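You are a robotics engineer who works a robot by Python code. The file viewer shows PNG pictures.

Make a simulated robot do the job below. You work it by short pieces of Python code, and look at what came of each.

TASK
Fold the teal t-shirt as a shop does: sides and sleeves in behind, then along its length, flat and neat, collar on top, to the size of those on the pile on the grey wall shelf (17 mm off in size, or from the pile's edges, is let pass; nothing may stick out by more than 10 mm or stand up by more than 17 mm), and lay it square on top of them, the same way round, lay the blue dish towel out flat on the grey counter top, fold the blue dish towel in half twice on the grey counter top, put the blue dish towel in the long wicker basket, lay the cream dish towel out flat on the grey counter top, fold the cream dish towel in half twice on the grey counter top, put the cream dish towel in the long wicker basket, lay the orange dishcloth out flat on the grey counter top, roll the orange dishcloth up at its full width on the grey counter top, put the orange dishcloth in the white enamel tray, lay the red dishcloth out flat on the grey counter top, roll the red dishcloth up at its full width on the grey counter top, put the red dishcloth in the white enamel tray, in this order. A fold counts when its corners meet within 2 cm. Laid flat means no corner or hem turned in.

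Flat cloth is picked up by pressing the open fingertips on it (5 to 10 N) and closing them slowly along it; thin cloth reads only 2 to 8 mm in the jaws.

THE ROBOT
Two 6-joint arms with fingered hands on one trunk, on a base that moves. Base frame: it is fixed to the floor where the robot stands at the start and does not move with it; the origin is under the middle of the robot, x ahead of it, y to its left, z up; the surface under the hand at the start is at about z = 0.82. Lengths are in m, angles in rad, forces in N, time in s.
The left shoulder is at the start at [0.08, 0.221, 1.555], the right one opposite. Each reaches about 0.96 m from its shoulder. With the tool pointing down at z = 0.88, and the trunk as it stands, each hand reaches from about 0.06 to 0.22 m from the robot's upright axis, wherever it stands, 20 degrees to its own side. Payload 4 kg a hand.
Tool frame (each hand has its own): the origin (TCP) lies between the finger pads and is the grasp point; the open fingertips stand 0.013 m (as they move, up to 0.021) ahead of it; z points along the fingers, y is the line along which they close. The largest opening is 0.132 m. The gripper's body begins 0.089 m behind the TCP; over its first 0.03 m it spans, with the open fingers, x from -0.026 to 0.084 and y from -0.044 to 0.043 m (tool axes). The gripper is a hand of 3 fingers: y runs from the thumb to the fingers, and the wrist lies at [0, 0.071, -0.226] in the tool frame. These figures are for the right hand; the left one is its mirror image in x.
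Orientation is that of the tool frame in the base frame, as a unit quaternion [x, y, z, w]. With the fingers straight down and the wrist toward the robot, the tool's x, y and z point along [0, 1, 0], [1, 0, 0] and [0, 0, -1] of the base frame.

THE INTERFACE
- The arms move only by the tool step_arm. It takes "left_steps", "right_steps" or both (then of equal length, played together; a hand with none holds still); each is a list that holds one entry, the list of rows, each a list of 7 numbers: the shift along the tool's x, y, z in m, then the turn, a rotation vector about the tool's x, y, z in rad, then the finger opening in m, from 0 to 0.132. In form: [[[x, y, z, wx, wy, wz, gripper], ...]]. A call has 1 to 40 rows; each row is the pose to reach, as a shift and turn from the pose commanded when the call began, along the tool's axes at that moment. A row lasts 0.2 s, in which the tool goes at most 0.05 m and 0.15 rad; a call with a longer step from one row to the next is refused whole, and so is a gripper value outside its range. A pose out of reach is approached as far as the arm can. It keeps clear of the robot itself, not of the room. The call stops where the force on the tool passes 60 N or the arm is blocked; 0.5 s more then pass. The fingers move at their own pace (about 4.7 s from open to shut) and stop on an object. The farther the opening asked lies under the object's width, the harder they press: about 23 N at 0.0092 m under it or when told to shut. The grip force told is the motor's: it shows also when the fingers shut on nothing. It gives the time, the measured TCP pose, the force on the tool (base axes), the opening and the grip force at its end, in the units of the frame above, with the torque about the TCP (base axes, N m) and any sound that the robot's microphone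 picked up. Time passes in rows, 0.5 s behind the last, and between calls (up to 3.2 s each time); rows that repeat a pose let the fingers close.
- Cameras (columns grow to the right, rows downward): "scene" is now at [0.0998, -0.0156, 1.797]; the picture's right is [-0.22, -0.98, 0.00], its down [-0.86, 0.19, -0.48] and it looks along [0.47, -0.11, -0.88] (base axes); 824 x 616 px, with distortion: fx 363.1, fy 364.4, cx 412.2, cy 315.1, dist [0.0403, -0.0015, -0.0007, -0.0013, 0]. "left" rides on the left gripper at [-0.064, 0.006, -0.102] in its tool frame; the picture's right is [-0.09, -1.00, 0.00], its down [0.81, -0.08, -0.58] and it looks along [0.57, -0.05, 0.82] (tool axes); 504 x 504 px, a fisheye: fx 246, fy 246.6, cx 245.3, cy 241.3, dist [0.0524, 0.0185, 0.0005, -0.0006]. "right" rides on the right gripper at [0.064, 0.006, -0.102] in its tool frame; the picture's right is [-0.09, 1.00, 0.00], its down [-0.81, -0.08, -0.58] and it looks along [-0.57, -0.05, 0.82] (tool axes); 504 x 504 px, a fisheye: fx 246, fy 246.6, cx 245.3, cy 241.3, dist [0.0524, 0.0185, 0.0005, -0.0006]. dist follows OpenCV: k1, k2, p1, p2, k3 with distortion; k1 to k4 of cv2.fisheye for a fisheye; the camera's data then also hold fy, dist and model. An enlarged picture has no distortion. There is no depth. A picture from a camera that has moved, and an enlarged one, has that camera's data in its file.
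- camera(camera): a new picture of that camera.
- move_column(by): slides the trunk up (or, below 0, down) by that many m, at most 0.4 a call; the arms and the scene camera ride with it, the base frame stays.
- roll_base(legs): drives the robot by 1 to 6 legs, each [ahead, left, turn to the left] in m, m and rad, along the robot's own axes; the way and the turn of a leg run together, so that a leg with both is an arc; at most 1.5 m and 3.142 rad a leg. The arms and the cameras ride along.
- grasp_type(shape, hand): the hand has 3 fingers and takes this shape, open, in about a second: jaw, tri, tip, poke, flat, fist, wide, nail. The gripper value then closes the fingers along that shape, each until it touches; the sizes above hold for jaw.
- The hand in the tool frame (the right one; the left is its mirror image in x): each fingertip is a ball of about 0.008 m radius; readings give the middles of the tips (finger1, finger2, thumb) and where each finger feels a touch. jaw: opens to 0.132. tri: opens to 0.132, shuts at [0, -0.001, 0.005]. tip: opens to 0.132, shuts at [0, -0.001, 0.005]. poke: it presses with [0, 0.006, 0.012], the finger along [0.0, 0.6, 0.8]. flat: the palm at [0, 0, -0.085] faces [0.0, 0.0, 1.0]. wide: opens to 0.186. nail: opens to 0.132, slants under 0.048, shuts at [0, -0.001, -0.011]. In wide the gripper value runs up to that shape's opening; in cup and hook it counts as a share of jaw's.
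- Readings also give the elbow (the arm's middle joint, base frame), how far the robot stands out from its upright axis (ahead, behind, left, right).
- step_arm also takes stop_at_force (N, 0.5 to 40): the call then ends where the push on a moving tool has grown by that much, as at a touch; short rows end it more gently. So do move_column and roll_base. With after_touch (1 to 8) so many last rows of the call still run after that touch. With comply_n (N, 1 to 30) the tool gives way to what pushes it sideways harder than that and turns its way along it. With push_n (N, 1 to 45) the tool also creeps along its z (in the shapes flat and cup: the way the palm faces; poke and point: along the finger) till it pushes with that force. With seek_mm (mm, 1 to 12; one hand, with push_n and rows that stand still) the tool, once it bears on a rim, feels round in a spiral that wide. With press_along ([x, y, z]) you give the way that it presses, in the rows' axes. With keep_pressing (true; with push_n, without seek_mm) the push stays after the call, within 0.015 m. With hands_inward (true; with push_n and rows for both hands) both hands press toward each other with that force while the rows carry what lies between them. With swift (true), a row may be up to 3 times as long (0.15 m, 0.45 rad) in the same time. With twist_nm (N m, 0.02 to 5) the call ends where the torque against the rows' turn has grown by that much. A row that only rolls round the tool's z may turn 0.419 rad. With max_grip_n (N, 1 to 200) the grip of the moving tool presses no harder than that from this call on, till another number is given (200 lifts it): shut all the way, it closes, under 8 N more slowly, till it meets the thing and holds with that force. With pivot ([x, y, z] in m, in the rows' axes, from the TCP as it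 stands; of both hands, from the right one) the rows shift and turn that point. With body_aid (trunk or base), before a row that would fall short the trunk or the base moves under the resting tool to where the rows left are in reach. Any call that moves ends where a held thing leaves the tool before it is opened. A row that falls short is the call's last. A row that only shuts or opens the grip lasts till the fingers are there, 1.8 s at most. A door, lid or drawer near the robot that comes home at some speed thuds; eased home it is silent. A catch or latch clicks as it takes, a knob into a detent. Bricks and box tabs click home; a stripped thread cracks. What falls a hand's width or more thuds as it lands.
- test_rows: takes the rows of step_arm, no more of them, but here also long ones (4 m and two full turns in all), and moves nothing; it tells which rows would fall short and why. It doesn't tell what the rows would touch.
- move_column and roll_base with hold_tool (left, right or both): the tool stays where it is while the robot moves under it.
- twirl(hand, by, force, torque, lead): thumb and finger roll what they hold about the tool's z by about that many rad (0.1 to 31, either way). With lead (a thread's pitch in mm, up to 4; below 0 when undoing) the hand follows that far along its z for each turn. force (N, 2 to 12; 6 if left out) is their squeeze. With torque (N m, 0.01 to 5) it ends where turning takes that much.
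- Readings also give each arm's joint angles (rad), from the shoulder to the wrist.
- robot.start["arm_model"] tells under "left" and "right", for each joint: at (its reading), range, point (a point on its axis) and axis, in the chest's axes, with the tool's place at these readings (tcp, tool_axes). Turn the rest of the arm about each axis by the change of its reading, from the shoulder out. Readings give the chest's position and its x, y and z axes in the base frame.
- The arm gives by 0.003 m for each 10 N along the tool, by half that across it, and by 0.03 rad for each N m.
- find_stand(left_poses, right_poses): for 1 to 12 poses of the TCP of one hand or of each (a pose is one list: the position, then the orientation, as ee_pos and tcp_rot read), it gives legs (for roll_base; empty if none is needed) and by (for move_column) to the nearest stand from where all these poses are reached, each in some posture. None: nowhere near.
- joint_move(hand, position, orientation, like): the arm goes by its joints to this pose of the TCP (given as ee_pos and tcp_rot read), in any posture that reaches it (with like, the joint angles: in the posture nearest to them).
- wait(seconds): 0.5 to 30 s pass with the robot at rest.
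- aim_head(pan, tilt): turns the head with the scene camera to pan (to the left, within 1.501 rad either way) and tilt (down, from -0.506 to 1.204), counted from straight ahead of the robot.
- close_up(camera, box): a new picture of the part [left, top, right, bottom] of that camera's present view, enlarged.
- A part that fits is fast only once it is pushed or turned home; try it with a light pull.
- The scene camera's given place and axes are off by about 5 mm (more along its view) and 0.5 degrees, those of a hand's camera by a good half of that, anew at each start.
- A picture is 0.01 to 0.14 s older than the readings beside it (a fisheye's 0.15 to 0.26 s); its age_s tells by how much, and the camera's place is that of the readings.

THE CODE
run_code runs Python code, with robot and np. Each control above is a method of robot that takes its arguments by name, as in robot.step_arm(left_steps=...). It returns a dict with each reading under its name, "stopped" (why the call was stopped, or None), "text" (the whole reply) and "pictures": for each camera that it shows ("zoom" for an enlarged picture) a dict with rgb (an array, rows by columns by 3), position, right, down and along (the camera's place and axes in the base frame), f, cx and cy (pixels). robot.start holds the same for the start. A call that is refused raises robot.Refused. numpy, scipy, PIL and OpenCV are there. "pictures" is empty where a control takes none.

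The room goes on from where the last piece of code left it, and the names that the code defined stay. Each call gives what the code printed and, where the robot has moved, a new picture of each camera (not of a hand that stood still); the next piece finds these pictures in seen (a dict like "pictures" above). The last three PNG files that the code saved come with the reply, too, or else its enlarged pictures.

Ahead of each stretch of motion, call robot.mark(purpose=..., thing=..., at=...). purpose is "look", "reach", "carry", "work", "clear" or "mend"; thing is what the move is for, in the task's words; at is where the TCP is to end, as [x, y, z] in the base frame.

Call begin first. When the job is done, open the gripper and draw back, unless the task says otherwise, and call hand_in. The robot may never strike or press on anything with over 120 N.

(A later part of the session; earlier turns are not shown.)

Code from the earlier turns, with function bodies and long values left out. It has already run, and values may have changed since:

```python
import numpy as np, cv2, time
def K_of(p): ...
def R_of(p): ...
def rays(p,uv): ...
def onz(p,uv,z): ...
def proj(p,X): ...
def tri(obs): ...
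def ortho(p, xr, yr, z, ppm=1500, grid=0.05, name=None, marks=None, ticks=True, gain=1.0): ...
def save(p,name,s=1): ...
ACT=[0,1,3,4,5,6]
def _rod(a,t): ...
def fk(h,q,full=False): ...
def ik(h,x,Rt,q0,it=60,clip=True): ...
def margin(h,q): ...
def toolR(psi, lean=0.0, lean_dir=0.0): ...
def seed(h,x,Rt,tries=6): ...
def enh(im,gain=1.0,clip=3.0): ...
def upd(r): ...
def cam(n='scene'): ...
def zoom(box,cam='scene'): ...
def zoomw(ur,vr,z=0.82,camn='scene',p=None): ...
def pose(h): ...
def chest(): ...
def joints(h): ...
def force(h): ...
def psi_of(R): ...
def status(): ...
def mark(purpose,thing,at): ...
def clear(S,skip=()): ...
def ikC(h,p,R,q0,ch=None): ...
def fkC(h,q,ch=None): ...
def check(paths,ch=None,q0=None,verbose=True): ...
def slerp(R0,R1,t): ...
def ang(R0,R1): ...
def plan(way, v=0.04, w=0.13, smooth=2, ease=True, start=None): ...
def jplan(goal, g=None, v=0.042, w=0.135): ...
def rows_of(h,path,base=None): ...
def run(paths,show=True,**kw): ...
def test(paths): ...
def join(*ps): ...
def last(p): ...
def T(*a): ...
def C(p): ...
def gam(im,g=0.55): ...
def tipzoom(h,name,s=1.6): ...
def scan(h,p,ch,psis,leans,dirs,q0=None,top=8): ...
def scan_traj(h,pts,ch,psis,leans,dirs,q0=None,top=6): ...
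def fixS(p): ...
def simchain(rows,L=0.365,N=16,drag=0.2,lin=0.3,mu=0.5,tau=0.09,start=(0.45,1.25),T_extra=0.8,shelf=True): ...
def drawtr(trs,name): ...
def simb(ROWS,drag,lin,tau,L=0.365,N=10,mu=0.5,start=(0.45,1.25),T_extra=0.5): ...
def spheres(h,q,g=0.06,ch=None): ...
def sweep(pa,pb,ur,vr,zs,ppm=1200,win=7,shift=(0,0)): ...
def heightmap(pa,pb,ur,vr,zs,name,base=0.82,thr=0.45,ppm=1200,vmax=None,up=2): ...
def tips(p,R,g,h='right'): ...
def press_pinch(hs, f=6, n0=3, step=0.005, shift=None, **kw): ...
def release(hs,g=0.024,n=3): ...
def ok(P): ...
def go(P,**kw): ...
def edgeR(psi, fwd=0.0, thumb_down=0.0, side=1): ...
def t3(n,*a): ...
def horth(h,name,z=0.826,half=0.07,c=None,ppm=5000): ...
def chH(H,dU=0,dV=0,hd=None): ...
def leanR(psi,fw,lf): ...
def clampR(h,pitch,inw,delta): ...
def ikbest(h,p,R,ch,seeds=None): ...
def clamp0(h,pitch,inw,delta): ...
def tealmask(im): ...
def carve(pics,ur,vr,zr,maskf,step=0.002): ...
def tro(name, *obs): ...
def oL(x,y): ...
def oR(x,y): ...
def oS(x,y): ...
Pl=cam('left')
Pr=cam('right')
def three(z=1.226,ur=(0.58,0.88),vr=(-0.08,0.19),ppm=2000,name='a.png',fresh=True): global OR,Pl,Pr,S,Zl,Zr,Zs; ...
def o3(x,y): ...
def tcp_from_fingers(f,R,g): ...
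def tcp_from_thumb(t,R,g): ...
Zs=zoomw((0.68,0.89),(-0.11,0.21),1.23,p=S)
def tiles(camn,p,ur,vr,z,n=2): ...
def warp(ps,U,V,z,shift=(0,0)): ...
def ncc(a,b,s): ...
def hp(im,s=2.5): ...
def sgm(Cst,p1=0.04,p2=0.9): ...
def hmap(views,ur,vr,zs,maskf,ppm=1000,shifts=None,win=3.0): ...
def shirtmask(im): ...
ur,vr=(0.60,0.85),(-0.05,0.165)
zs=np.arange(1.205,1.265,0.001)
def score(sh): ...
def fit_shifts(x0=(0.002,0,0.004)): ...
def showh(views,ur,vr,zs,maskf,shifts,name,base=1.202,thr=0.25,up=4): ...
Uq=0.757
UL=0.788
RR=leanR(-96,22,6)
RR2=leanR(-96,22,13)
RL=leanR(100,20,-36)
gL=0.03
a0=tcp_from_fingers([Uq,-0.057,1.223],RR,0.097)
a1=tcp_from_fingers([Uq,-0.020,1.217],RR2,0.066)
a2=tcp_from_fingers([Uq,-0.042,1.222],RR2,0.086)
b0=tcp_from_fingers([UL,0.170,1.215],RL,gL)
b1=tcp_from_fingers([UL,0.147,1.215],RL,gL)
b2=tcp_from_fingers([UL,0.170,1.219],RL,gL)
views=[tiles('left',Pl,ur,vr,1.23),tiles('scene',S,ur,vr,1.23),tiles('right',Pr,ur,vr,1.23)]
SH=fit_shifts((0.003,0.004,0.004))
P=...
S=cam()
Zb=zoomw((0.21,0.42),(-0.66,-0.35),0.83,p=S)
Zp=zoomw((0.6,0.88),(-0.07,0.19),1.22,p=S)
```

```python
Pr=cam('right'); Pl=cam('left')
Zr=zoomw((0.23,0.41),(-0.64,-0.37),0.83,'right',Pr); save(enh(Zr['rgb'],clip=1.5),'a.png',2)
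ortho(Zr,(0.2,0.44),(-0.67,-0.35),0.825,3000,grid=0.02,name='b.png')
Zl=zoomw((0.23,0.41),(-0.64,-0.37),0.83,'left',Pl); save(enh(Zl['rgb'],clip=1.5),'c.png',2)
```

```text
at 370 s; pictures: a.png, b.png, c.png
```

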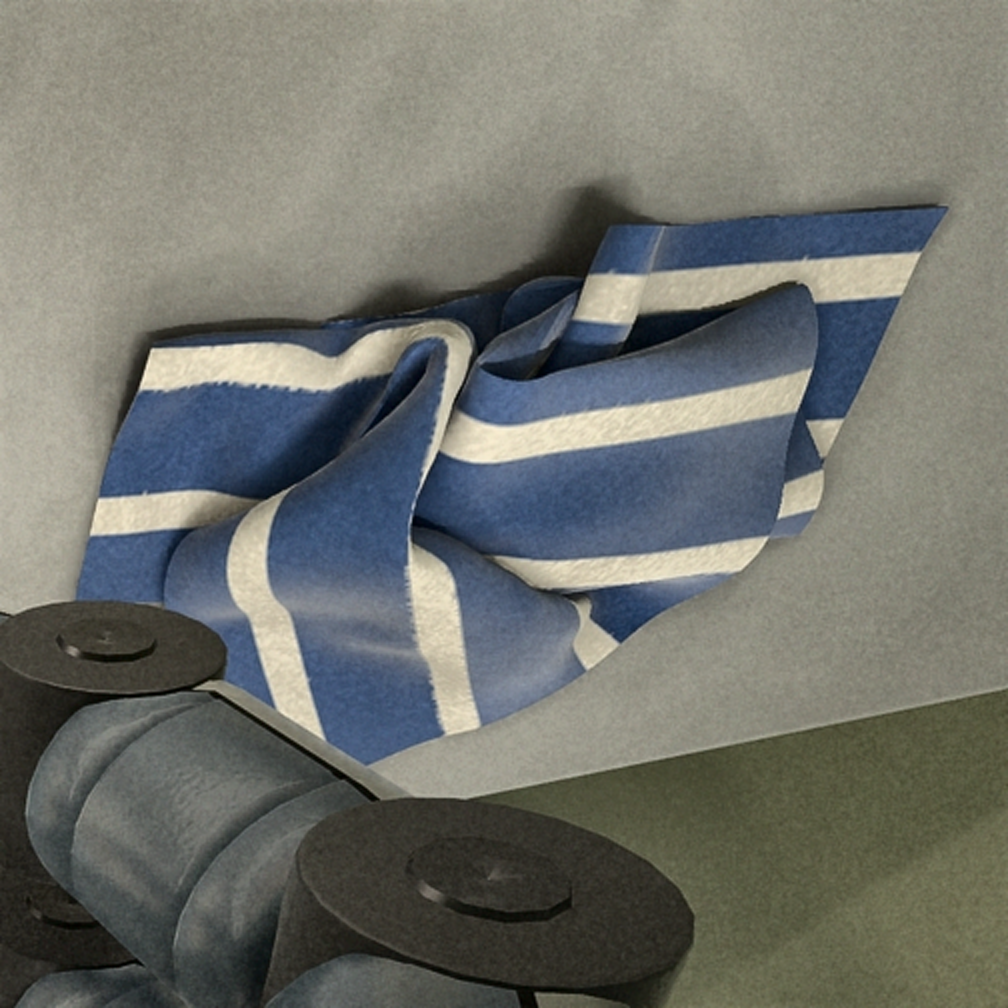

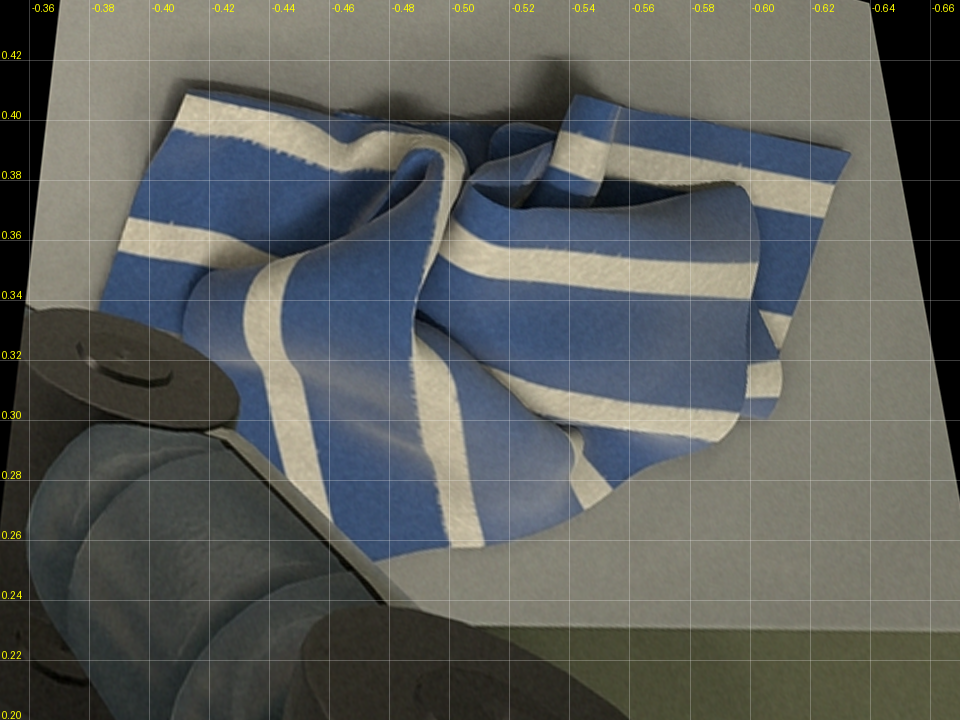

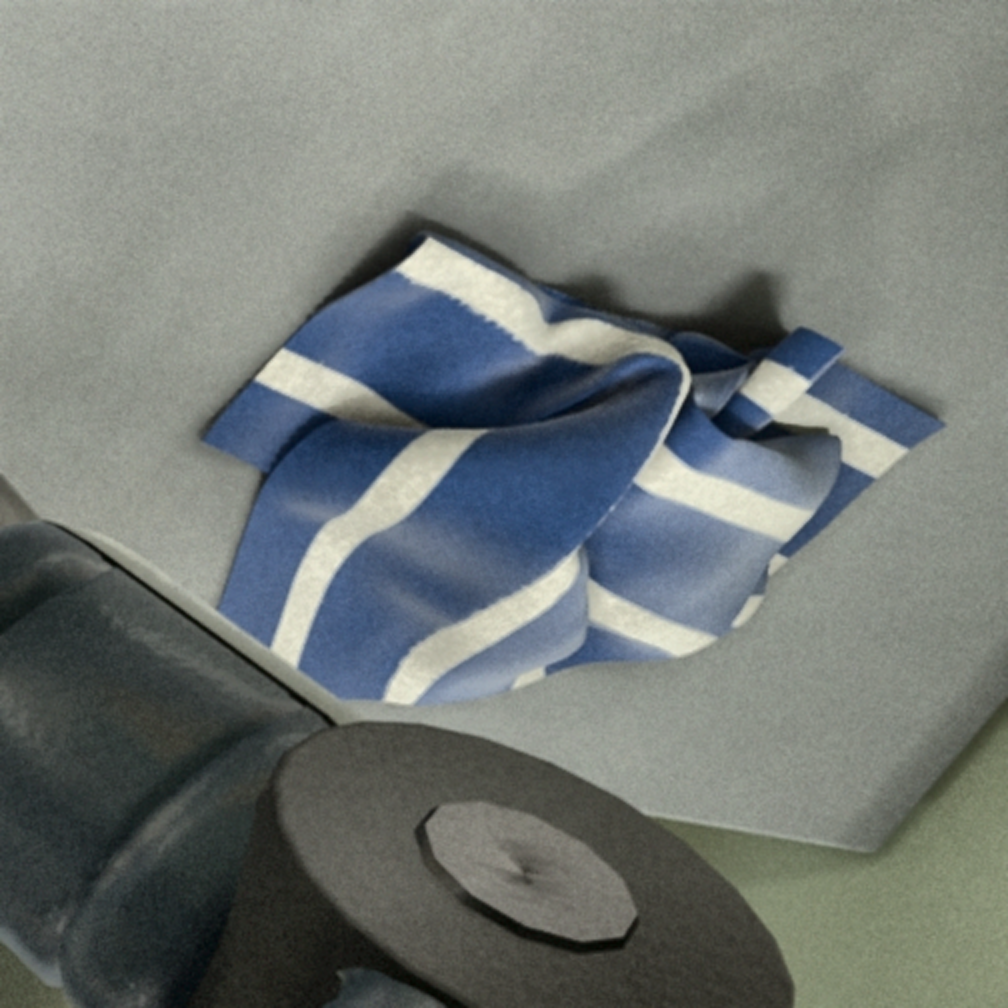

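```python
def tr(targets):
    a={h+'_steps':[rows_of(h,[(np.array(p),R,0.0) for p,R in L])] for h,L in targets.items()}
    r=robot.test_rows(**a); t=r['text']
    return 'OK' if 'every row is in reach' in t else t[:t.find('fingertips')][:330]
def bestR(h,p,ch,psis,fws,lfs,top=5,q0=None,pref=0.004):
    out=[]
    for psi in psis:
        for fw in fws:
            for lf in lfs:
                R=leanR(psi,fw,lf); q,e=ikC(h,p,R,joints(h) if q0 is None else q0,ch)
                if e<1e-3:
                    cl=clear(spheres(h,q,0.02,ch)); m=min(margin(h,q),-q[5],0.45)
                    if cl[0]>0.01: out.append((m-pref*np.hypot(fw,lf),psi,fw,lf,q[ACT].round(2),'%.3f %s'%cl))
    out.sort(key=lambda a:-a[0])
    for o in out[:top]: print('  ',h,p,'%.2f'%o[0],*o[1:])
    return out
ch=chest()
print('option 2')
bestR('left',(0.50,-0.34,1.22),ch,(60,80,100),(0,15,30),(-45,-30,-15,0),top=3)
bestR('right',(0.26,-0.36,1.22),ch,(-60,-90,-120),(-15,0,15,30),(-30,-15,0,15,30,45),top=3)
print('option 1')
bestR('right',(0.51,-0.36,1.22),ch,(-90,-120,-140),(0,15,30),(-15,0,15,30),top=3)
bestR('left',(0.27,-0.34,1.22),ch,(60,90,120),(-15,0,15,30),(-45,-30,-15,0),top=3)
```

```text
option 2
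   left (0.5, -0.34, 1.22) 0.44 80 0 0 [-0.65  0.77  1.21  0.57 -1.56  2.26] 0.067 fknuckle/basket
   left (0.5, -0.34, 1.22) 0.42 100 0 0 [-0.68  0.72  1.31  0.39 -1.44  2.58] 0.073 tknuckle/tray
   left (0.5, -0.34, 1.22) 0.39 80 0 -15 [-0.58  0.64  1.37  0.79 -1.44  2.18] 0.064 fknuckle/shelf
option 1
   right (0.51, -0.36, 1.22) 0.37 -140 15 0 [ 0.19  0.21  2.08  0.63 -1.58  2.34] 0.047 tknuckle/basket
   right (0.51, -0.36, 1.22) 0.36 -140 15 15 [ 0.32  0.23  1.99  0.91 -1.56  2.37] 0.051 tknuckle/basket
   right (0.51, -0.36, 1.22) 0.35 -140 15 -15 [ 0.05  0.19  2.13  0.32 -1.57  2.29] 0.043 tknuckle/basket
   left (0.27, -0.34, 1.22) 0.37 60 15 -15 [-1.    0.25  2.03  0.48 -1.54  2.18] 0.265 fknuckle/shelf
   left (0.27, -0.34, 1.22) 0.34 60 0 -15 [-0.89  0.32  1.92  0.75 -1.6   2.25] 0.256 fknuckle/shelf
   left (0.27, -0.34, 1.22) 0.33 60 0 -30 [-0.82  0.17  2.    0.92 -1.39  2.08] 0.253 fknuckle/shelf
at 370 s; pictures: none, as the robot has not moved
```

```python
for U in (0.26,0.29):
  for psi in (80,100):
    print(U,psi,tr({'left':[((0.36,-0.15,1.2),leanR(90,5,-10)),((U,-0.34,1.22),leanR(psi,0,-20))],'right':[((0.47,-0.32,1.2),leanR(-115,10,0)),((U+0.235,-0.38,1.22),leanR(-125,12,0))]}))
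# end of the draw, at several trunk heights
for H in (1.584,1.5,1.42):
    print(H)
    bestR('left',(0.26,0.03,0.84),chH(H),(100,120,135),(0,),(-10,0,10),top=2)
    bestR('right',(0.50,0.03,0.84),chH(H),(-100,-120,-135),(0,10),(-10,0,10),top=2)
    bestR('left',(0.25,-0.44,0.834),chH(H),(105,120),(0,),(0,),top=2)
    bestR('right',(0.335,-0.39,0.834),chH(H),(-70,-85),(0,),(0,),top=2)
    bestR('left',(0.27,-0.34,1.21),chH(H),(80,100),(0,15),(-45,-30,-15),top=1)
    bestR('right',(0.50,-0.38,1.21),chH(H),(-100,-125),(15,30,45),(0,15,30),top=1)
```

```text
0.26 80 left hand would fall short: row 2 (row 2: the arm would meet the other arm; short by 0.058 m and 0.07 rad; the last pose is in reach with the trunk moved by -0.2 m; with body_aid the robot looks for a place from which the rows are in reach)
left 
0.26 100 left hand would fall short: row 2 (row 2: the arm would meet the other arm; short by 0.048 m and 0.052 rad; the last pose is in reach with the trunk moved by -0.2 m; with body_aid the robot looks for a place from which the rows are in reach)
left 
0.29 80 left hand would fall short: row 2 (row 2: the arm would meet the other arm; short by 0.052 m and 0.07 rad; the last pose is in reach with the trunk moved by -0.2 m; with body_aid the robot looks for a place from which the rows are in reach)
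left 
0.29 100 left hand would fall short: row 2 (row 2: the arm would meet the other arm; short by 0.041 m and 0.052 rad; the last pose is in reach with the trunk moved by -0.2 m; with body_aid the robot looks for a place from which the rows are in reach)
left 
1.584
   left (0.26, 0.03, 0.84) 0.45 100 0 0 [-0.15 -0.39  1.6   0.76 -1.03  1.64] 0.036 tknuckle/counter
   left (0.26, 0.03, 0.84) 0.45 120 0 0 [-0.22 -0.44  1.63  0.68 -0.75  2.  ] 0.036 tknuckle/counter
   right (0.5, 0.03, 0.84) 0.34 -120 10 10 [-0.59  0.5   0.44  1.41 -0.4   1.36] 0.021 fknuckle/counter
   right (0.5, 0.03, 0.84) 0.25 -120 10 0 [-0.66  0.55  0.4   0.91 -0.29  1.81] 0.029 fknuckle/counter
   right (0.335, -0.39, 0.834) 0.37 -85 0 0 [ 0.38  0.05  1.18  0.58 -1.63  0.92] 0.030 tknuckle/counter
   right (0.335, -0.39, 0.834) 0.27 -70 0 0 [ 0.35  0.09  1.12  0.48 -1.73  0.73] 0.030 tknuckle/counter
   left (0.27, -0.34, 1.21) 0.39 80 0 -15 [-0.92  0.26  1.97  0.56 -1.43  2.55] 0.250 cam/shelf
   right (0.5, -0.38, 1.21) 0.32 -125 30 0 [ 0.32  0.08  2.13  0.87 -1.5   1.88] 0.075 tknuckle/basket
1.5
   left (0.26, 0.03, 0.84) 0.45 100 0 0 [-0.15 -0.47  1.91  0.68 -1.21  1.81] 0.036 tknuckle/counter
   left (0.26, 0.03, 0.84) 0.45 120 0 0 [-0.22 -0.52  1.94  0.56 -0.94  2.18] 0.036 tknuckle/counter
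   right (0.5, 0.03, 0.84) 0.45 -100 0 0 [-0.58  0.5   0.81  0.67 -0.95  1.94] 0.036 fknuckle/counter
   right (0.5, 0.03, 0.84) 0.45 -120 0 0 [-0.62  0.44  0.91  0.47 -0.78  2.39] 0.036 tknuckle/counter
   right (0.335, -0.39, 0.834) 0.15 -85 0 0 [ 0.38 -0.03  1.52  0.6  -1.86  1.07] 0.030 fknuckle/counter
   right (0.335, -0.39, 0.834) 0.03 -70 0 0 [ 0.35  0.01  1.48  0.51 -1.97  0.87] 0.030 tknuckle/counter
   left (0.27, -0.34, 1.21) 0.34 80 15 -15 [-1.04  0.34  2.15  0.29 -1.56  2.55] 0.277 fknuckle/shelf
   right (0.5, -0.38, 1.21) 0.24 -125 30 15 [ 0.43  0.24  2.13  1.16 -1.64  2.12] 0.080 tknuckle/basket
1.42
   left (0.26, 0.03, 0.84) 0.40 100 0 0 [-0.15 -0.5   2.16  0.64 -1.38  1.95] 0.036 tknuckle/counter
   left (0.26, 0.03, 0.84) 0.40 100 0 -10 [ 0.05 -0.51  2.12  0.86 -1.45  1.76] 0.025 fknuckle/counter
   right (0.5, 0.03, 0.84) 0.45 -100 0 0 [-0.58  0.43  1.16  0.58 -1.18  2.13] 0.036 tknuckle/counter
   right (0.5, 0.03, 0.84) 0.45 -120 0 0 [-0.62  0.38  1.24  0.38 -1.02  2.53] 0.036 tknuckle/counter
   left (0.27, -0.34, 1.21) 0.17 80 0 -30 [-0.86  0.41  2.21  0.69 -1.53  2.71] 0.213 upper/counter
   right (0.5, -0.38, 1.21) 0.20 -125 45 30 [ 0.54  0.24  2.14  1.51 -1.47  2.09] 0.084 fknuckle/shelf
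at 370 s; pictures: scene
```

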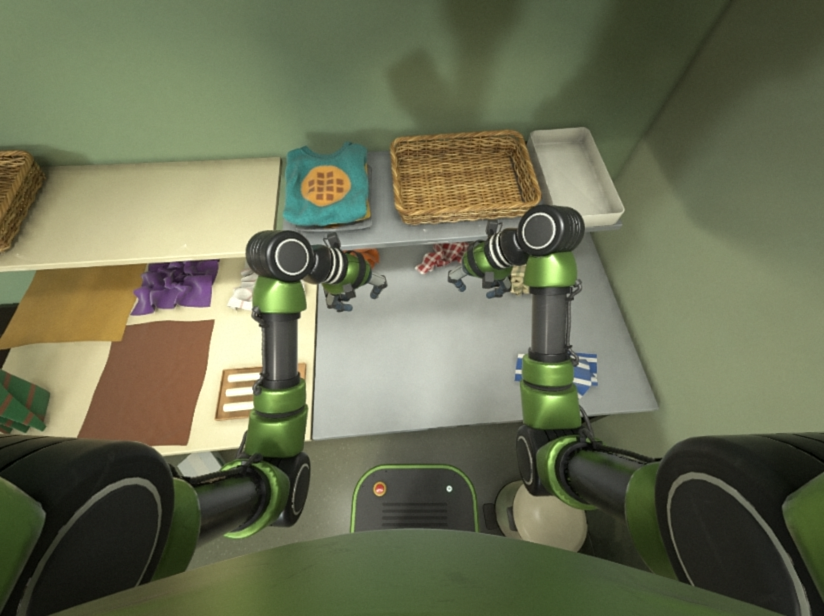

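```python
for V in (0.0,0.06):
  for lf in (15,35):
    print(V,lf,tr({'right':[((0.36,-0.15,1.2),leanR(-95,5,15)),((0.27,V,1.21),leanR(-85,0,lf))],'left':[((0.49,0.03,1.2),leanR(110,15,-5)),((0.51,V,1.21),leanR(115,20,-5))]}))
for H in (1.50,1.45,1.40):
    print(H)
    bestR('left',(0.335,-0.39,0.834),chH(H),(105,120),(0,),(0,),top=1)
    bestR('right',(0.25,-0.45,0.834),chH(H),(-75,-90,-105,-120),(0,),(0,),top=2)
    bestR('right',(0.27,0.03,1.20),chH(H),(-80,-100),(0,15,30),(15,30,45),top=1)
    bestR('left',(0.51,0.03,1.20),chH(H),(100,125),(15,30,45),(0,-15,-30),top=1)
    bestR('left',(0.51,-0.33,0.836),chH(H),(100,120),(0,10),(0,-10),top=1)
    bestR('right',(0.27,-0.33,0.836),chH(H),(-90,-110,-130),(0,),(0,),top=1)
```

```text
0.0 15 OK
0.0 35 OK
0.06 15 right hand would fall short: row 2 (row 2: the arm would meet the other arm; short by 0.009 m and 0.0 rad; the last pose is in reach with the trunk moved by -0.15 m; with body_aid the robot looks for a place from which the rows are in reach)
left 
0.06 35 OK
1.5
   left (0.335, -0.39, 0.834) 0.28 105 0 0 [-0.97  0.52  0.77  0.27 -0.62  2.73] 0.030 fknuckle/counter
   right (0.25, -0.45, 0.834) 0.31 -120 0 0 [ 0.74 -0.22  1.7   0.67 -1.7   1.28] 0.030 tknuckle/counter
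   right (0.25, -0.45, 0.834) 0.16 -105 0 0 [ 0.72 -0.17  1.66  0.61 -1.85  1.09] 0.030 tknuckle/counter
   right (0.27, 0.03, 1.2) 0.12 -80 0 15 [-0.73  0.19  2.36  0.83 -1.83  2.55] 0.245 cam/shelf
   left (0.51, 0.03, 1.2) 0.24 125 15 -30 [ 0.21  0.16  2.2   1.05 -1.48  2.53] 0.075 fknuckle/shelf
   left (0.51, -0.33, 0.836) 0.39 100 10 -10 [-0.65  0.64  0.48  0.99 -0.5   1.68] 0.018 fknuckle/counter
   right (0.27, -0.33, 0.836) 0.45 -110 0 0 [ 0.33 -0.33  1.8   0.7  -1.54  1.45] 0.032 tknuckle/counter
1.45
   left (0.335, -0.39, 0.834) 0.20 105 0 0 [-0.97  0.45  1.02  0.22 -0.8   2.8 ] 0.030 fknuckle/counter
   right (0.25, -0.45, 0.834) 0.19 -120 0 0 [ 0.74 -0.23  1.86  0.68 -1.81  1.37] 0.030 fknuckle/counter
   right (0.25, -0.45, 0.834) 0.04 -105 0 0 [ 0.72 -0.19  1.83  0.64 -1.96  1.18] 0.030 fknuckle/counter
   right (0.27, 0.03, 1.2) 0.03 -100 0 15 [-0.78  0.28  2.45  0.62 -1.87  2.91] 0.232 upper/counter
   left (0.51, 0.03, 1.2) 0.19 125 15 -15 [ 0.08  0.33  2.3   0.77 -1.72  2.66] 0.069 tknuckle/shelf
   left (0.51, -0.33, 0.836) 0.43 100 0 0 [-0.65  0.77  0.47  0.61 -0.75  2.14] 0.032 fknuckle/counter
   right (0.27, -0.33, 0.836) 0.45 -130 0 0 [ 0.32 -0.41  2.01  0.68 -1.4   1.81] 0.032 fknuckle/counter
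1.4
   left (0.335, -0.39, 0.834) 0.16 105 0 0 [-0.97  0.43  1.2   0.19 -0.96  2.84] 0.030 fknuckle/counter
   right (0.25, -0.45, 0.834) 0.08 -120 0 0 [ 0.74 -0.23  2.01  0.71 -1.93  1.47] 0.030 tknuckle/counter
   right (0.27, 0.03, 1.2) -0.03 -80 0 30 [-0.6   0.31  2.48  1.08 -1.77  2.71] 0.181 upper/counter
   left (0.51, 0.03, 1.2) 0.11 100 15 -30 [ 0.23  0.43  2.19  1.3  -1.77  2.44] 0.052 fknuckle/shelf
   left (0.51, -0.33, 0.836) 0.45 100 0 0 [-0.65  0.67  0.81  0.5  -0.95  2.31] 0.032 fknuckle/counter
   right (0.27, -0.33, 0.836) 0.41 -130 0 0 [ 0.32 -0.42  2.15  0.67 -1.52  1.9 ] 0.032 fknuckle/counter
at 370 s; pictures: scene
```

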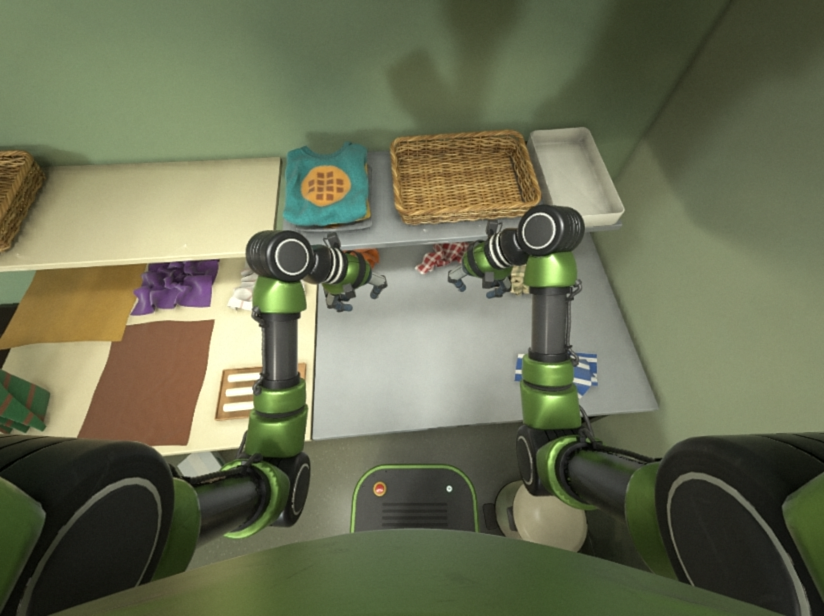

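```python
robot.step_arm  # (max_grip_n stays at 9 N)
mark('reach','blue dish towel',(0.335,-0.385,0.90))
upd(robot.move_column(by=1.49-chest()[0][2]))
P=plan({'left':[((0.39,-0.20,0.99),leanR(105,4,-5),0.035),((0.335,-0.375,0.90),edgeR(108,0,2),0.03)],
        'right':[((0.37,-0.44,1.03),leanR(-108,4,0),0.035),((0.30,-0.56,0.95),leanR(-115,2,0),0.03)]},v=0.042,smooth=2)
go(P)
Pl=cam('left'); Pr=cam('right')
Zl=zoomw((0.22,0.42),(-0.52,-0.35),0.825,'left',Pl); ortho(Zl,(0.21,0.43),(-0.53,-0.33),0.824,3500,grid=0.02,name='a.png')
Zr=zoomw((0.22,0.42),(-0.56,-0.35),0.825,'right',Pr); ortho(Zr,(0.21,0.43),(-0.57,-0.33),0.824,3500,grid=0.02,name='b.png')
```

```text
right hand would fall short: row 6, 7, 8, 9, 10, 11, 12, 13 (row 6: joint 5 at its end (1 is at the shoulder); short by 0.036 m and 0.017 rad; the last pose is in reach with the trunk moved by 0.05 m; with body_aid the robot looks for a place from which the rows are in reach)
left fingertips at the last pose, as now bent (base frame): [[0.423, -0.23, 0.894], [0.403, -0.244, 0.894], [0.446, -0.284, 0.893]]
right fingertips at the last pose, as now bent (base frame): [[0.458, -0.477, 0.944], [0.43
 chk left n 13 err 0.0000 [] jmargin 0.11 dq 0.15 clear 0.062 cam/shelf@0 q [-0.97  0.42  1.16  0.15 -0.93  2.89]
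 chk right n 13 err 0.0283 [4, 5, 6, 7, 8, 9, 10, 11, 12] jmargin 0.00 dq 0.10 clear 0.062 cam/shelf@0 q [ 0.84  0.09  1.75  0.73 -2.01  1.35]
 arms apart 0.076 tknuckle/tknuckle@12
Traceback (most recent call last):
  File "code147", line 6, in <module>
    go(P)
    ~~^^^
  File "code61", line 15, in go
    if not ok(P): check(P); raise RuntimeError('test_rows says no')
                            ^^^^^^^^^^^^^^^^^^^^^^^^^^^^^^^^^^^^^^^
RuntimeError: test_rows says no
at 372 s; pictures: scene, right, left
```

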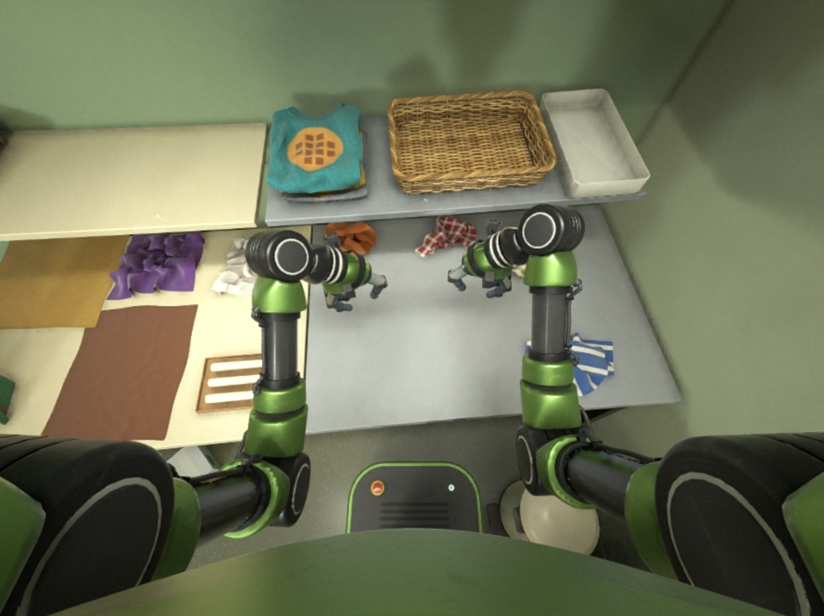

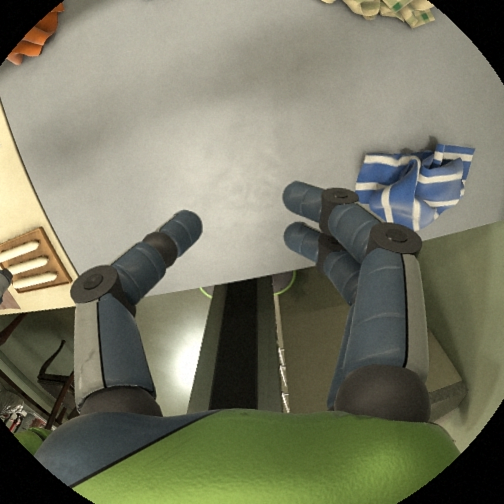

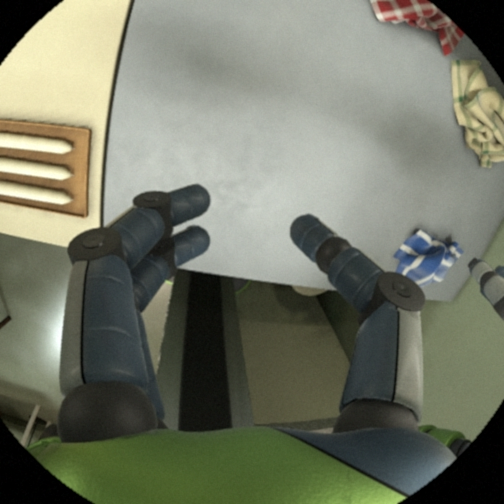

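```python
P=plan({'left':[((0.39,-0.20,0.99),leanR(103,4,-5),0.035),((0.335,-0.375,0.895),edgeR(105,0,2),0.03)],
        'right':[((0.38,-0.42,1.0),leanR(-118,10,-8),0.035),((0.29,-0.54,0.92),leanR(-122,5,-6),0.03)]},v=0.042,smooth=2)
go(P)
Pl=cam('left'); Pr=cam('right')
Zl=zoomw((0.22,0.42),(-0.52,-0.35),0.825,'left',Pl); ortho(Zl,(0.21,0.43),(-0.53,-0.33),0.824,3500,grid=0.02,name='a.png')
Zr=zoomw((0.22,0.42),(-0.56,-0.35),0.825,'right',Pr); ortho(Zr,(0.21,0.43),(-0.57,-0.33),0.824,3500,grid=0.02,name='b.png')
```

```text
chk left n 13 err 0.0000 [] jmargin 0.18 dq 0.16 clear 0.062 cam/shelf@0 q [-0.96  0.42  1.14  0.2  -0.92  2.82]
 chk right n 13 err 0.0000 [] jmargin 0.14 dq 0.08 clear 0.063 cam/shelf@0 q [ 0.83 -0.07  1.84  0.68 -1.85  1.34]
 arms apart 0.043 tknuckle/tknuckle@12
left [ 0.3346 -0.3749  0.8933] psi 105 z [-0.01  0.04 -1.  ] F [ 0.1 -0.9  0.3] w 0.0298 g 0.0 q [-0.96  0.41  1.15  0.2  -0.93  2.82]
right [ 0.2887 -0.5404  0.9191] psi -122 z [ 0.08 -0.1  -0.99] F [0.8 0.5 0.3] w 0.0288 g 0.1 q [ 0.83 -0.08  1.85  0.68 -1.86  1.33]
chest [-0.0401 -0.0702  1.4906] hd -5.1 t 375.8 stopped None
at 376 s; pictures: scene, right, left, a.png, b.png
```

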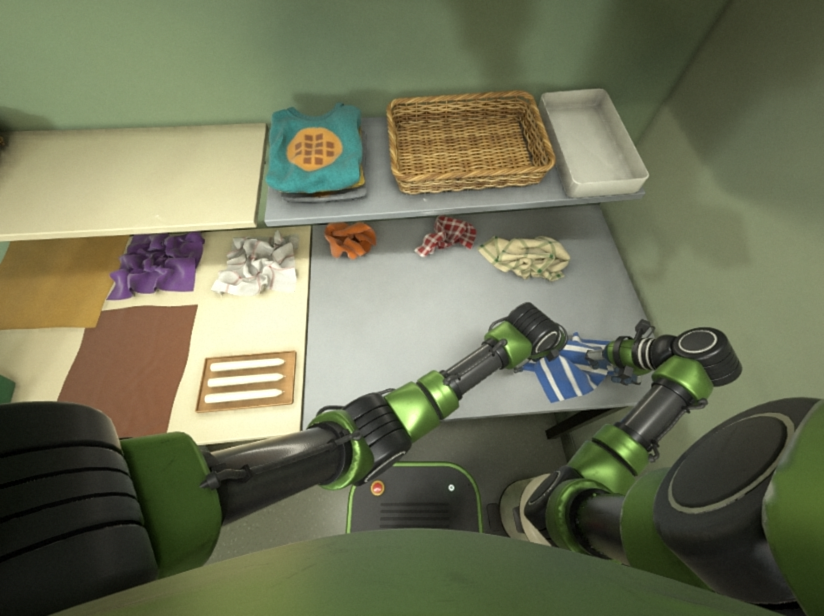

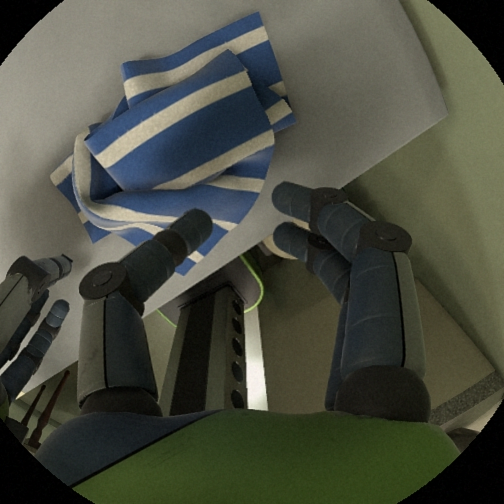

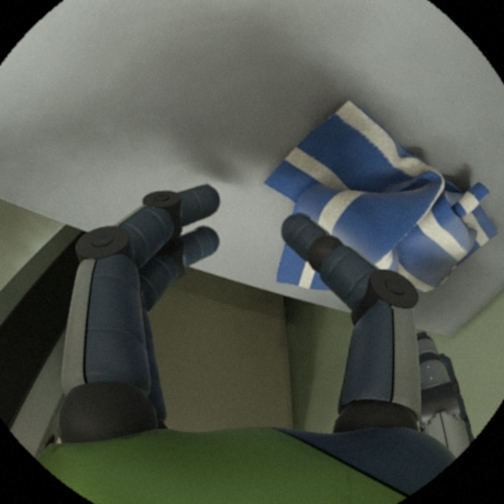

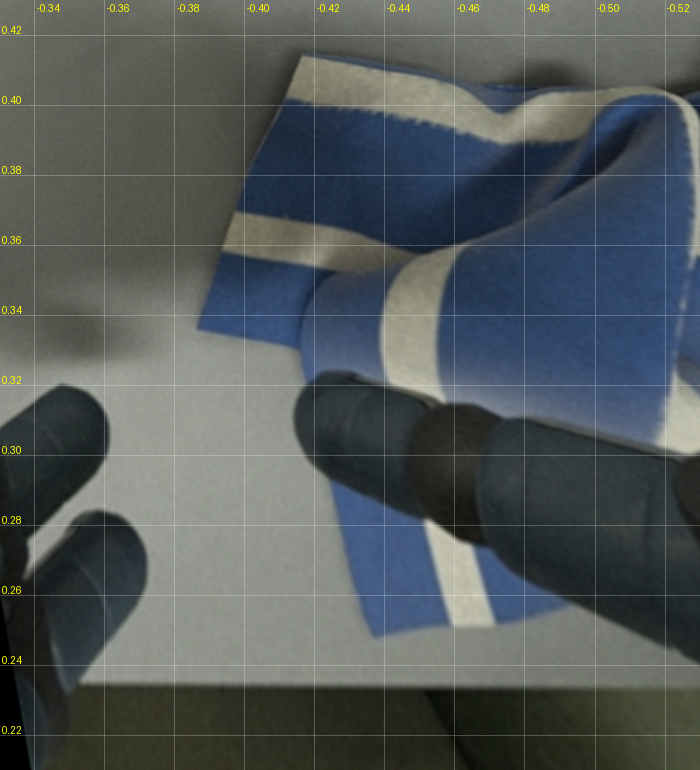

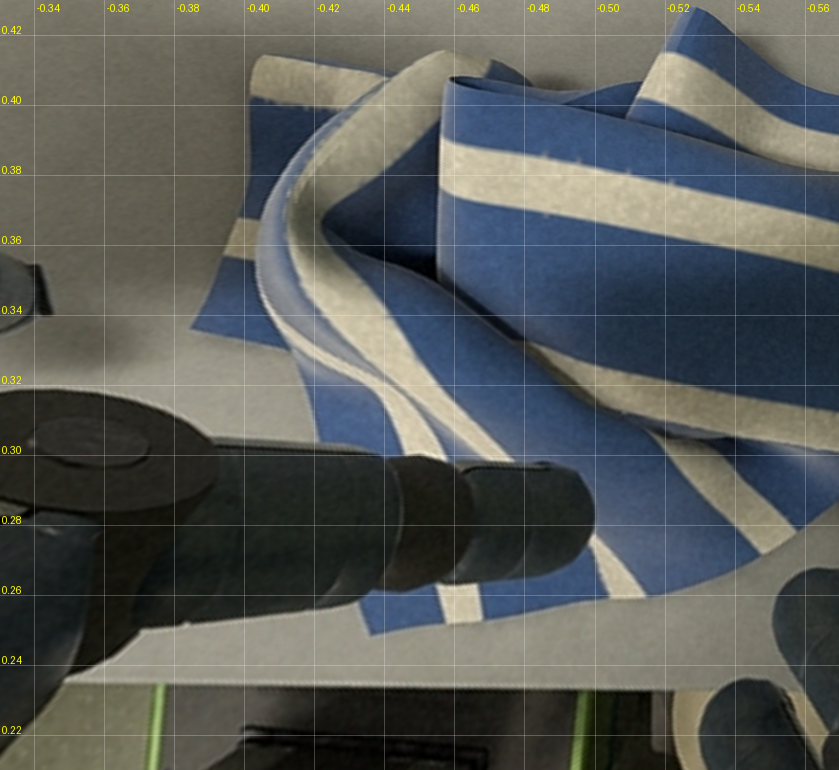

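```python
mark('reach','blue dish towel',(0.351,-0.396,0.834))
RA=edgeR(107,0,2)
go(plan({'left':[((0.350,-0.392,0.86),RA,0.026),((0.351,-0.396,0.839),RA,0.026)]},v=[0.025,0.014],smooth=1),show=False)
mark('work','blue dish towel',(0.351,-0.396,0.833))
press_pinch(['left'],f=6)
a=tipzoom('left','a.png')
```

```text
chk left n 5 err 0.0000 [] jmargin 0.19 dq 0.13 clear 0.033 tknuckle/counter@4 q [-0.96  0.57  0.72  0.23 -0.66  2.78]
 arms apart 0.036 palm/tknuckle@4
left [ 0.3516 -0.3957  0.8321] psi 107 z [-0.01  0.03 -1.  ] F [-0.3 -0.2  5.6] w 0.0075 g 8.6 q [-0.96  0.57  0.7   0.23 -0.63  2.78]
right [ 0.2888 -0.5404  0.9191] psi -122 z [ 0.09 -0.1  -0.99] F [0.7 0.7 0.7] w 0.0288 g 0.0 q [ 0.83 -0.08  1.85  0.68 -1.86  1.33]
chest [-0.0403 -0.07    1.4906] hd -5.1 t 381.0 stopped None
left tips [[-0.0119, 0.0063, 0.0022], [0.012, 0.0078, 0.0027], [0.0001, -0.0058, 0.0012]]
at 381 s; pictures: scene, left, a.png
```

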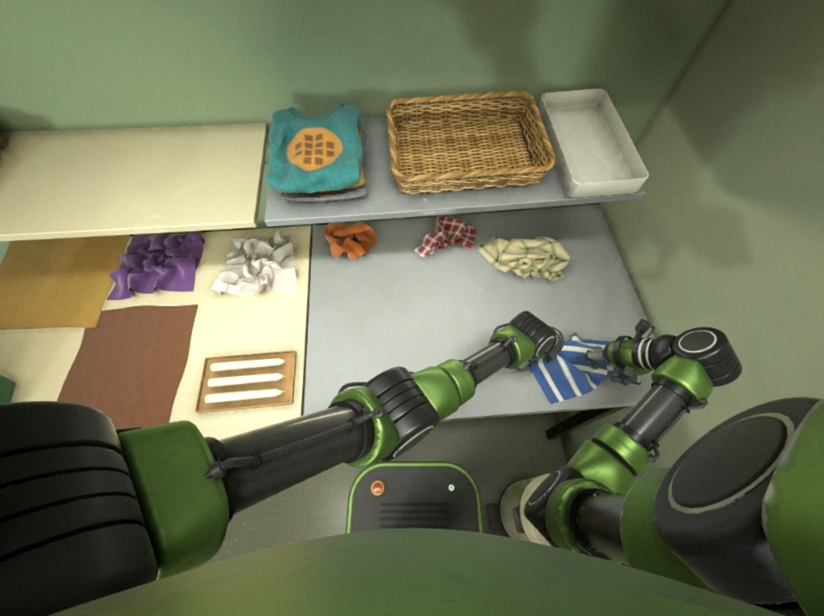

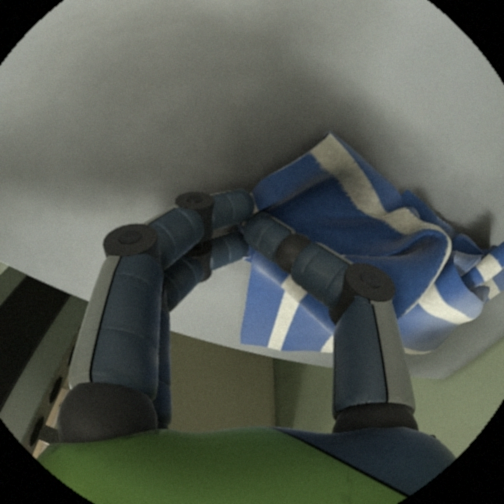

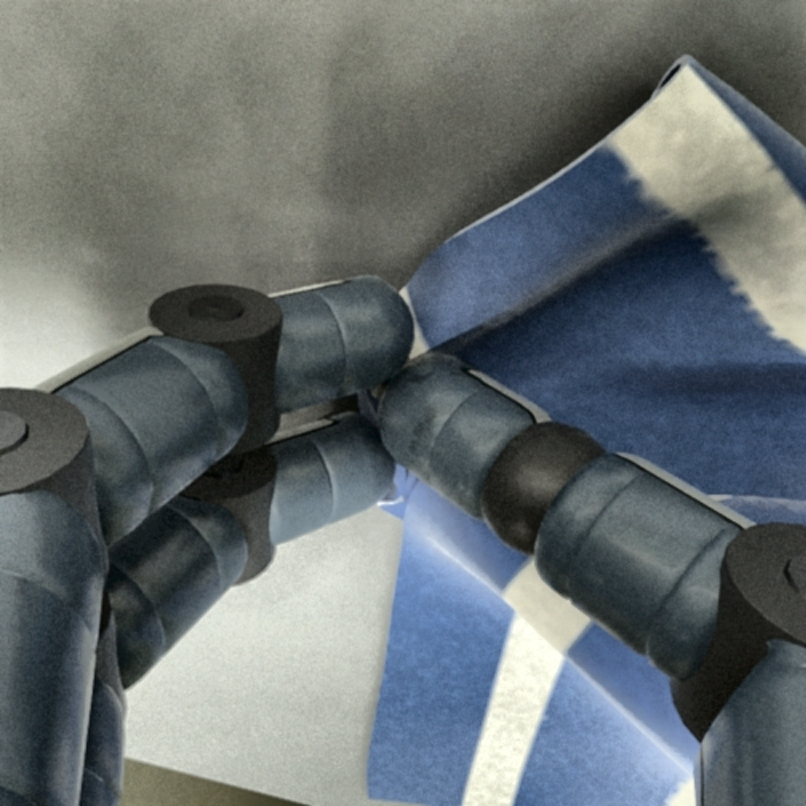

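```python
mark('carry','blue dish towel',(0.375,-0.345,0.87))
go(plan({'left':[((0.353,-0.392,0.848),RA,0),((0.375,-0.345,0.87),edgeR(105,0,0),0)]},v=[0.008,0.02],smooth=1))
a=tipzoom('left','a.png')
Pr=cam('right'); Zr=zoomw((0.22,0.42),(-0.56,-0.35),0.825,'right',Pr); ortho(Zr,(0.21,0.43),(-0.57,-0.33),0.824,3500,grid=0.02,name='b.png')
```

```text
chk left n 6 err 0.0000 [] jmargin 0.22 dq 0.11 clear 0.030 tknuckle/counter@0 q [-0.86  0.39  1.1   0.31 -0.85  2.66]
 arms apart 0.037 palm/tknuckle@0
left [ 0.3743 -0.3445  0.8692] psi 105 z [ 0.  0. -1.] F [-0.7 -1.2  0.4] w 0.0072 g 8.0 q [-0.87  0.38  1.12  0.29 -0.85  2.68]
right [ 0.2888 -0.5405  0.9191] psi -122 z [ 0.09 -0.1  -0.99] F [1.1 0.6 0. ] w 0.0288 g 0.1 q [ 0.83 -0.08  1.85  0.68 -1.86  1.33]
chest [-0.04   -0.07    1.4906] hd -5.1 t 382.7 stopped None
at 383 s; pictures: scene, left, a.png, b.png
```

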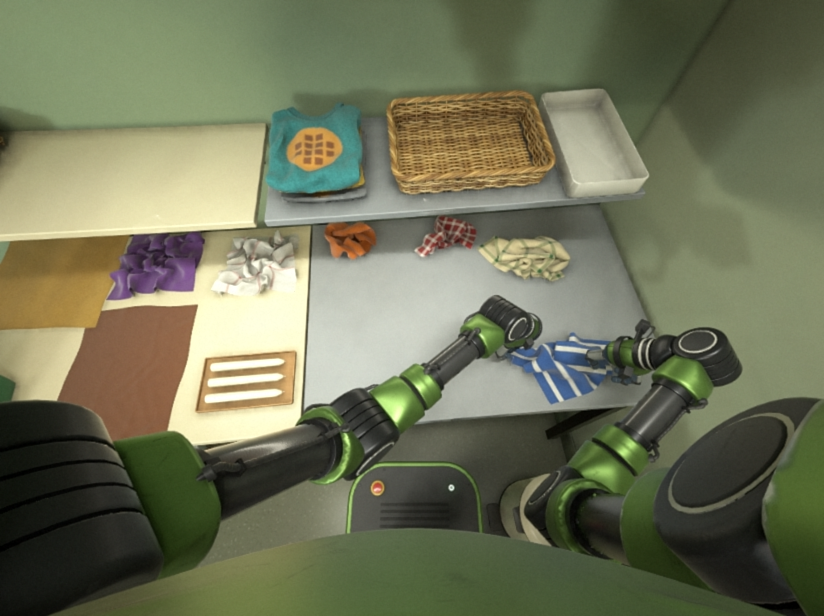

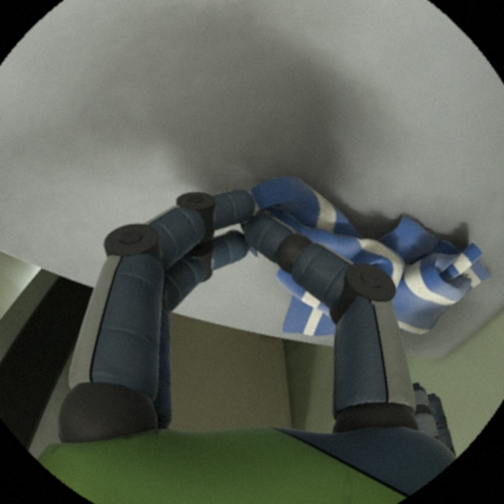

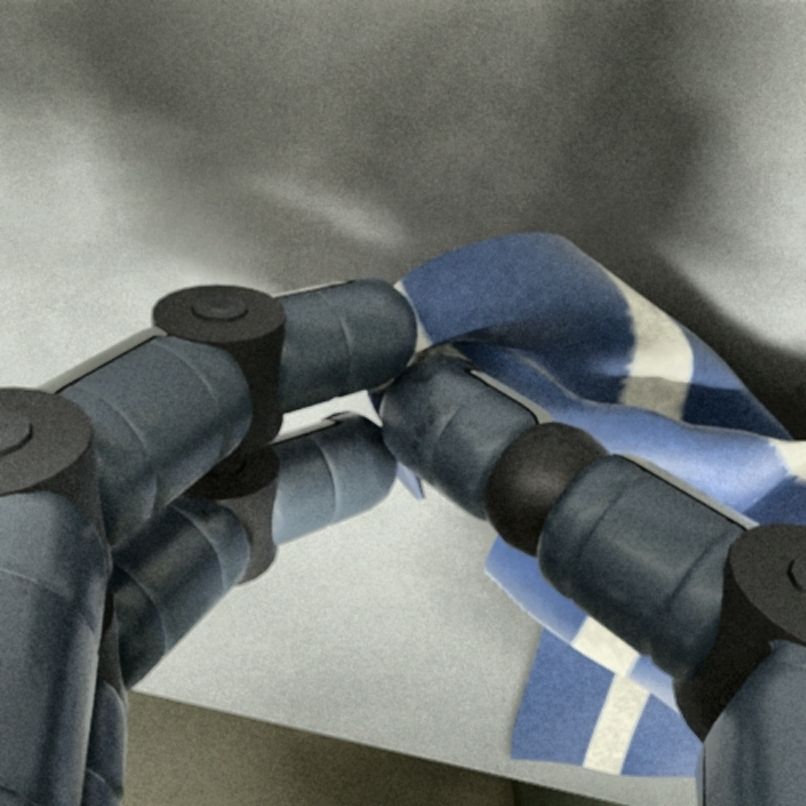

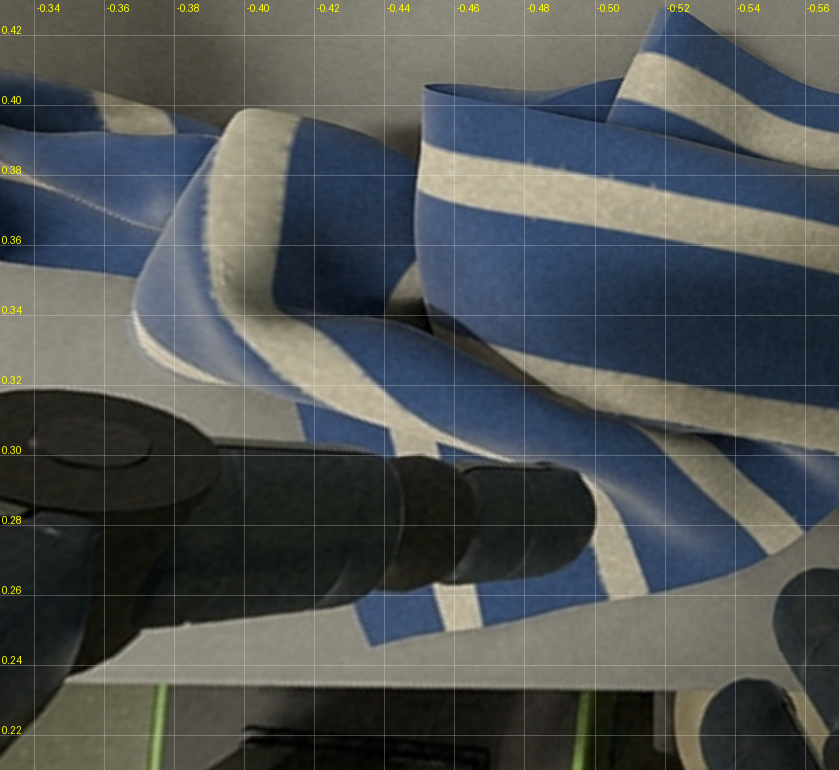

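```python
mark('reach','blue dish towel',(0.270,-0.444,0.834))
RC_=edgeR(-111,0,5)
go(plan({'right':[((0.272,-0.455,0.875),RC_,0.035),((0.270,-0.444,0.855),RC_,0.035),((0.270,-0.444,0.840),RC_,0.035)]},v=[0.035,0.02,0.012],smooth=1),show=False)
mark('work','blue dish towel',(0.270,-0.444,0.833))
press_pinch(['right'],f=6)
a=tipzoom('right','a.png')
```

```text
chk right n 7 err 0.0000 [] jmargin 0.15 dq 0.07 clear 0.031 tknuckle/counter@6 q [ 0.6  -0.19  1.75  0.58 -1.74  1.29]
 arms apart 0.041 palm/palm@4
left [ 0.3744 -0.3441  0.8687] psi 105 z [ 0.  0. -1.] F [-0.8 -0.8  0.3] w 0.0072 g 8.7 q [-0.87  0.39  1.11  0.29 -0.85  2.68]
right [ 0.2708 -0.4445  0.8324] psi -111 z [-0.03 -0.08 -1.  ] F [0.6 0.9 6.6] w 0.007 g 8.7 q [ 0.61 -0.2   1.73  0.58 -1.72  1.28]
chest [-0.0404 -0.0692  1.4906] hd -5.1 t 389.2 stopped None
right tips [[0.0117, 0.0069, 0.0029], [-0.0114, 0.006, 0.003], [-0.0001, -0.0055, 0.0011]]
at 389 s; pictures: scene, right, a.png
```

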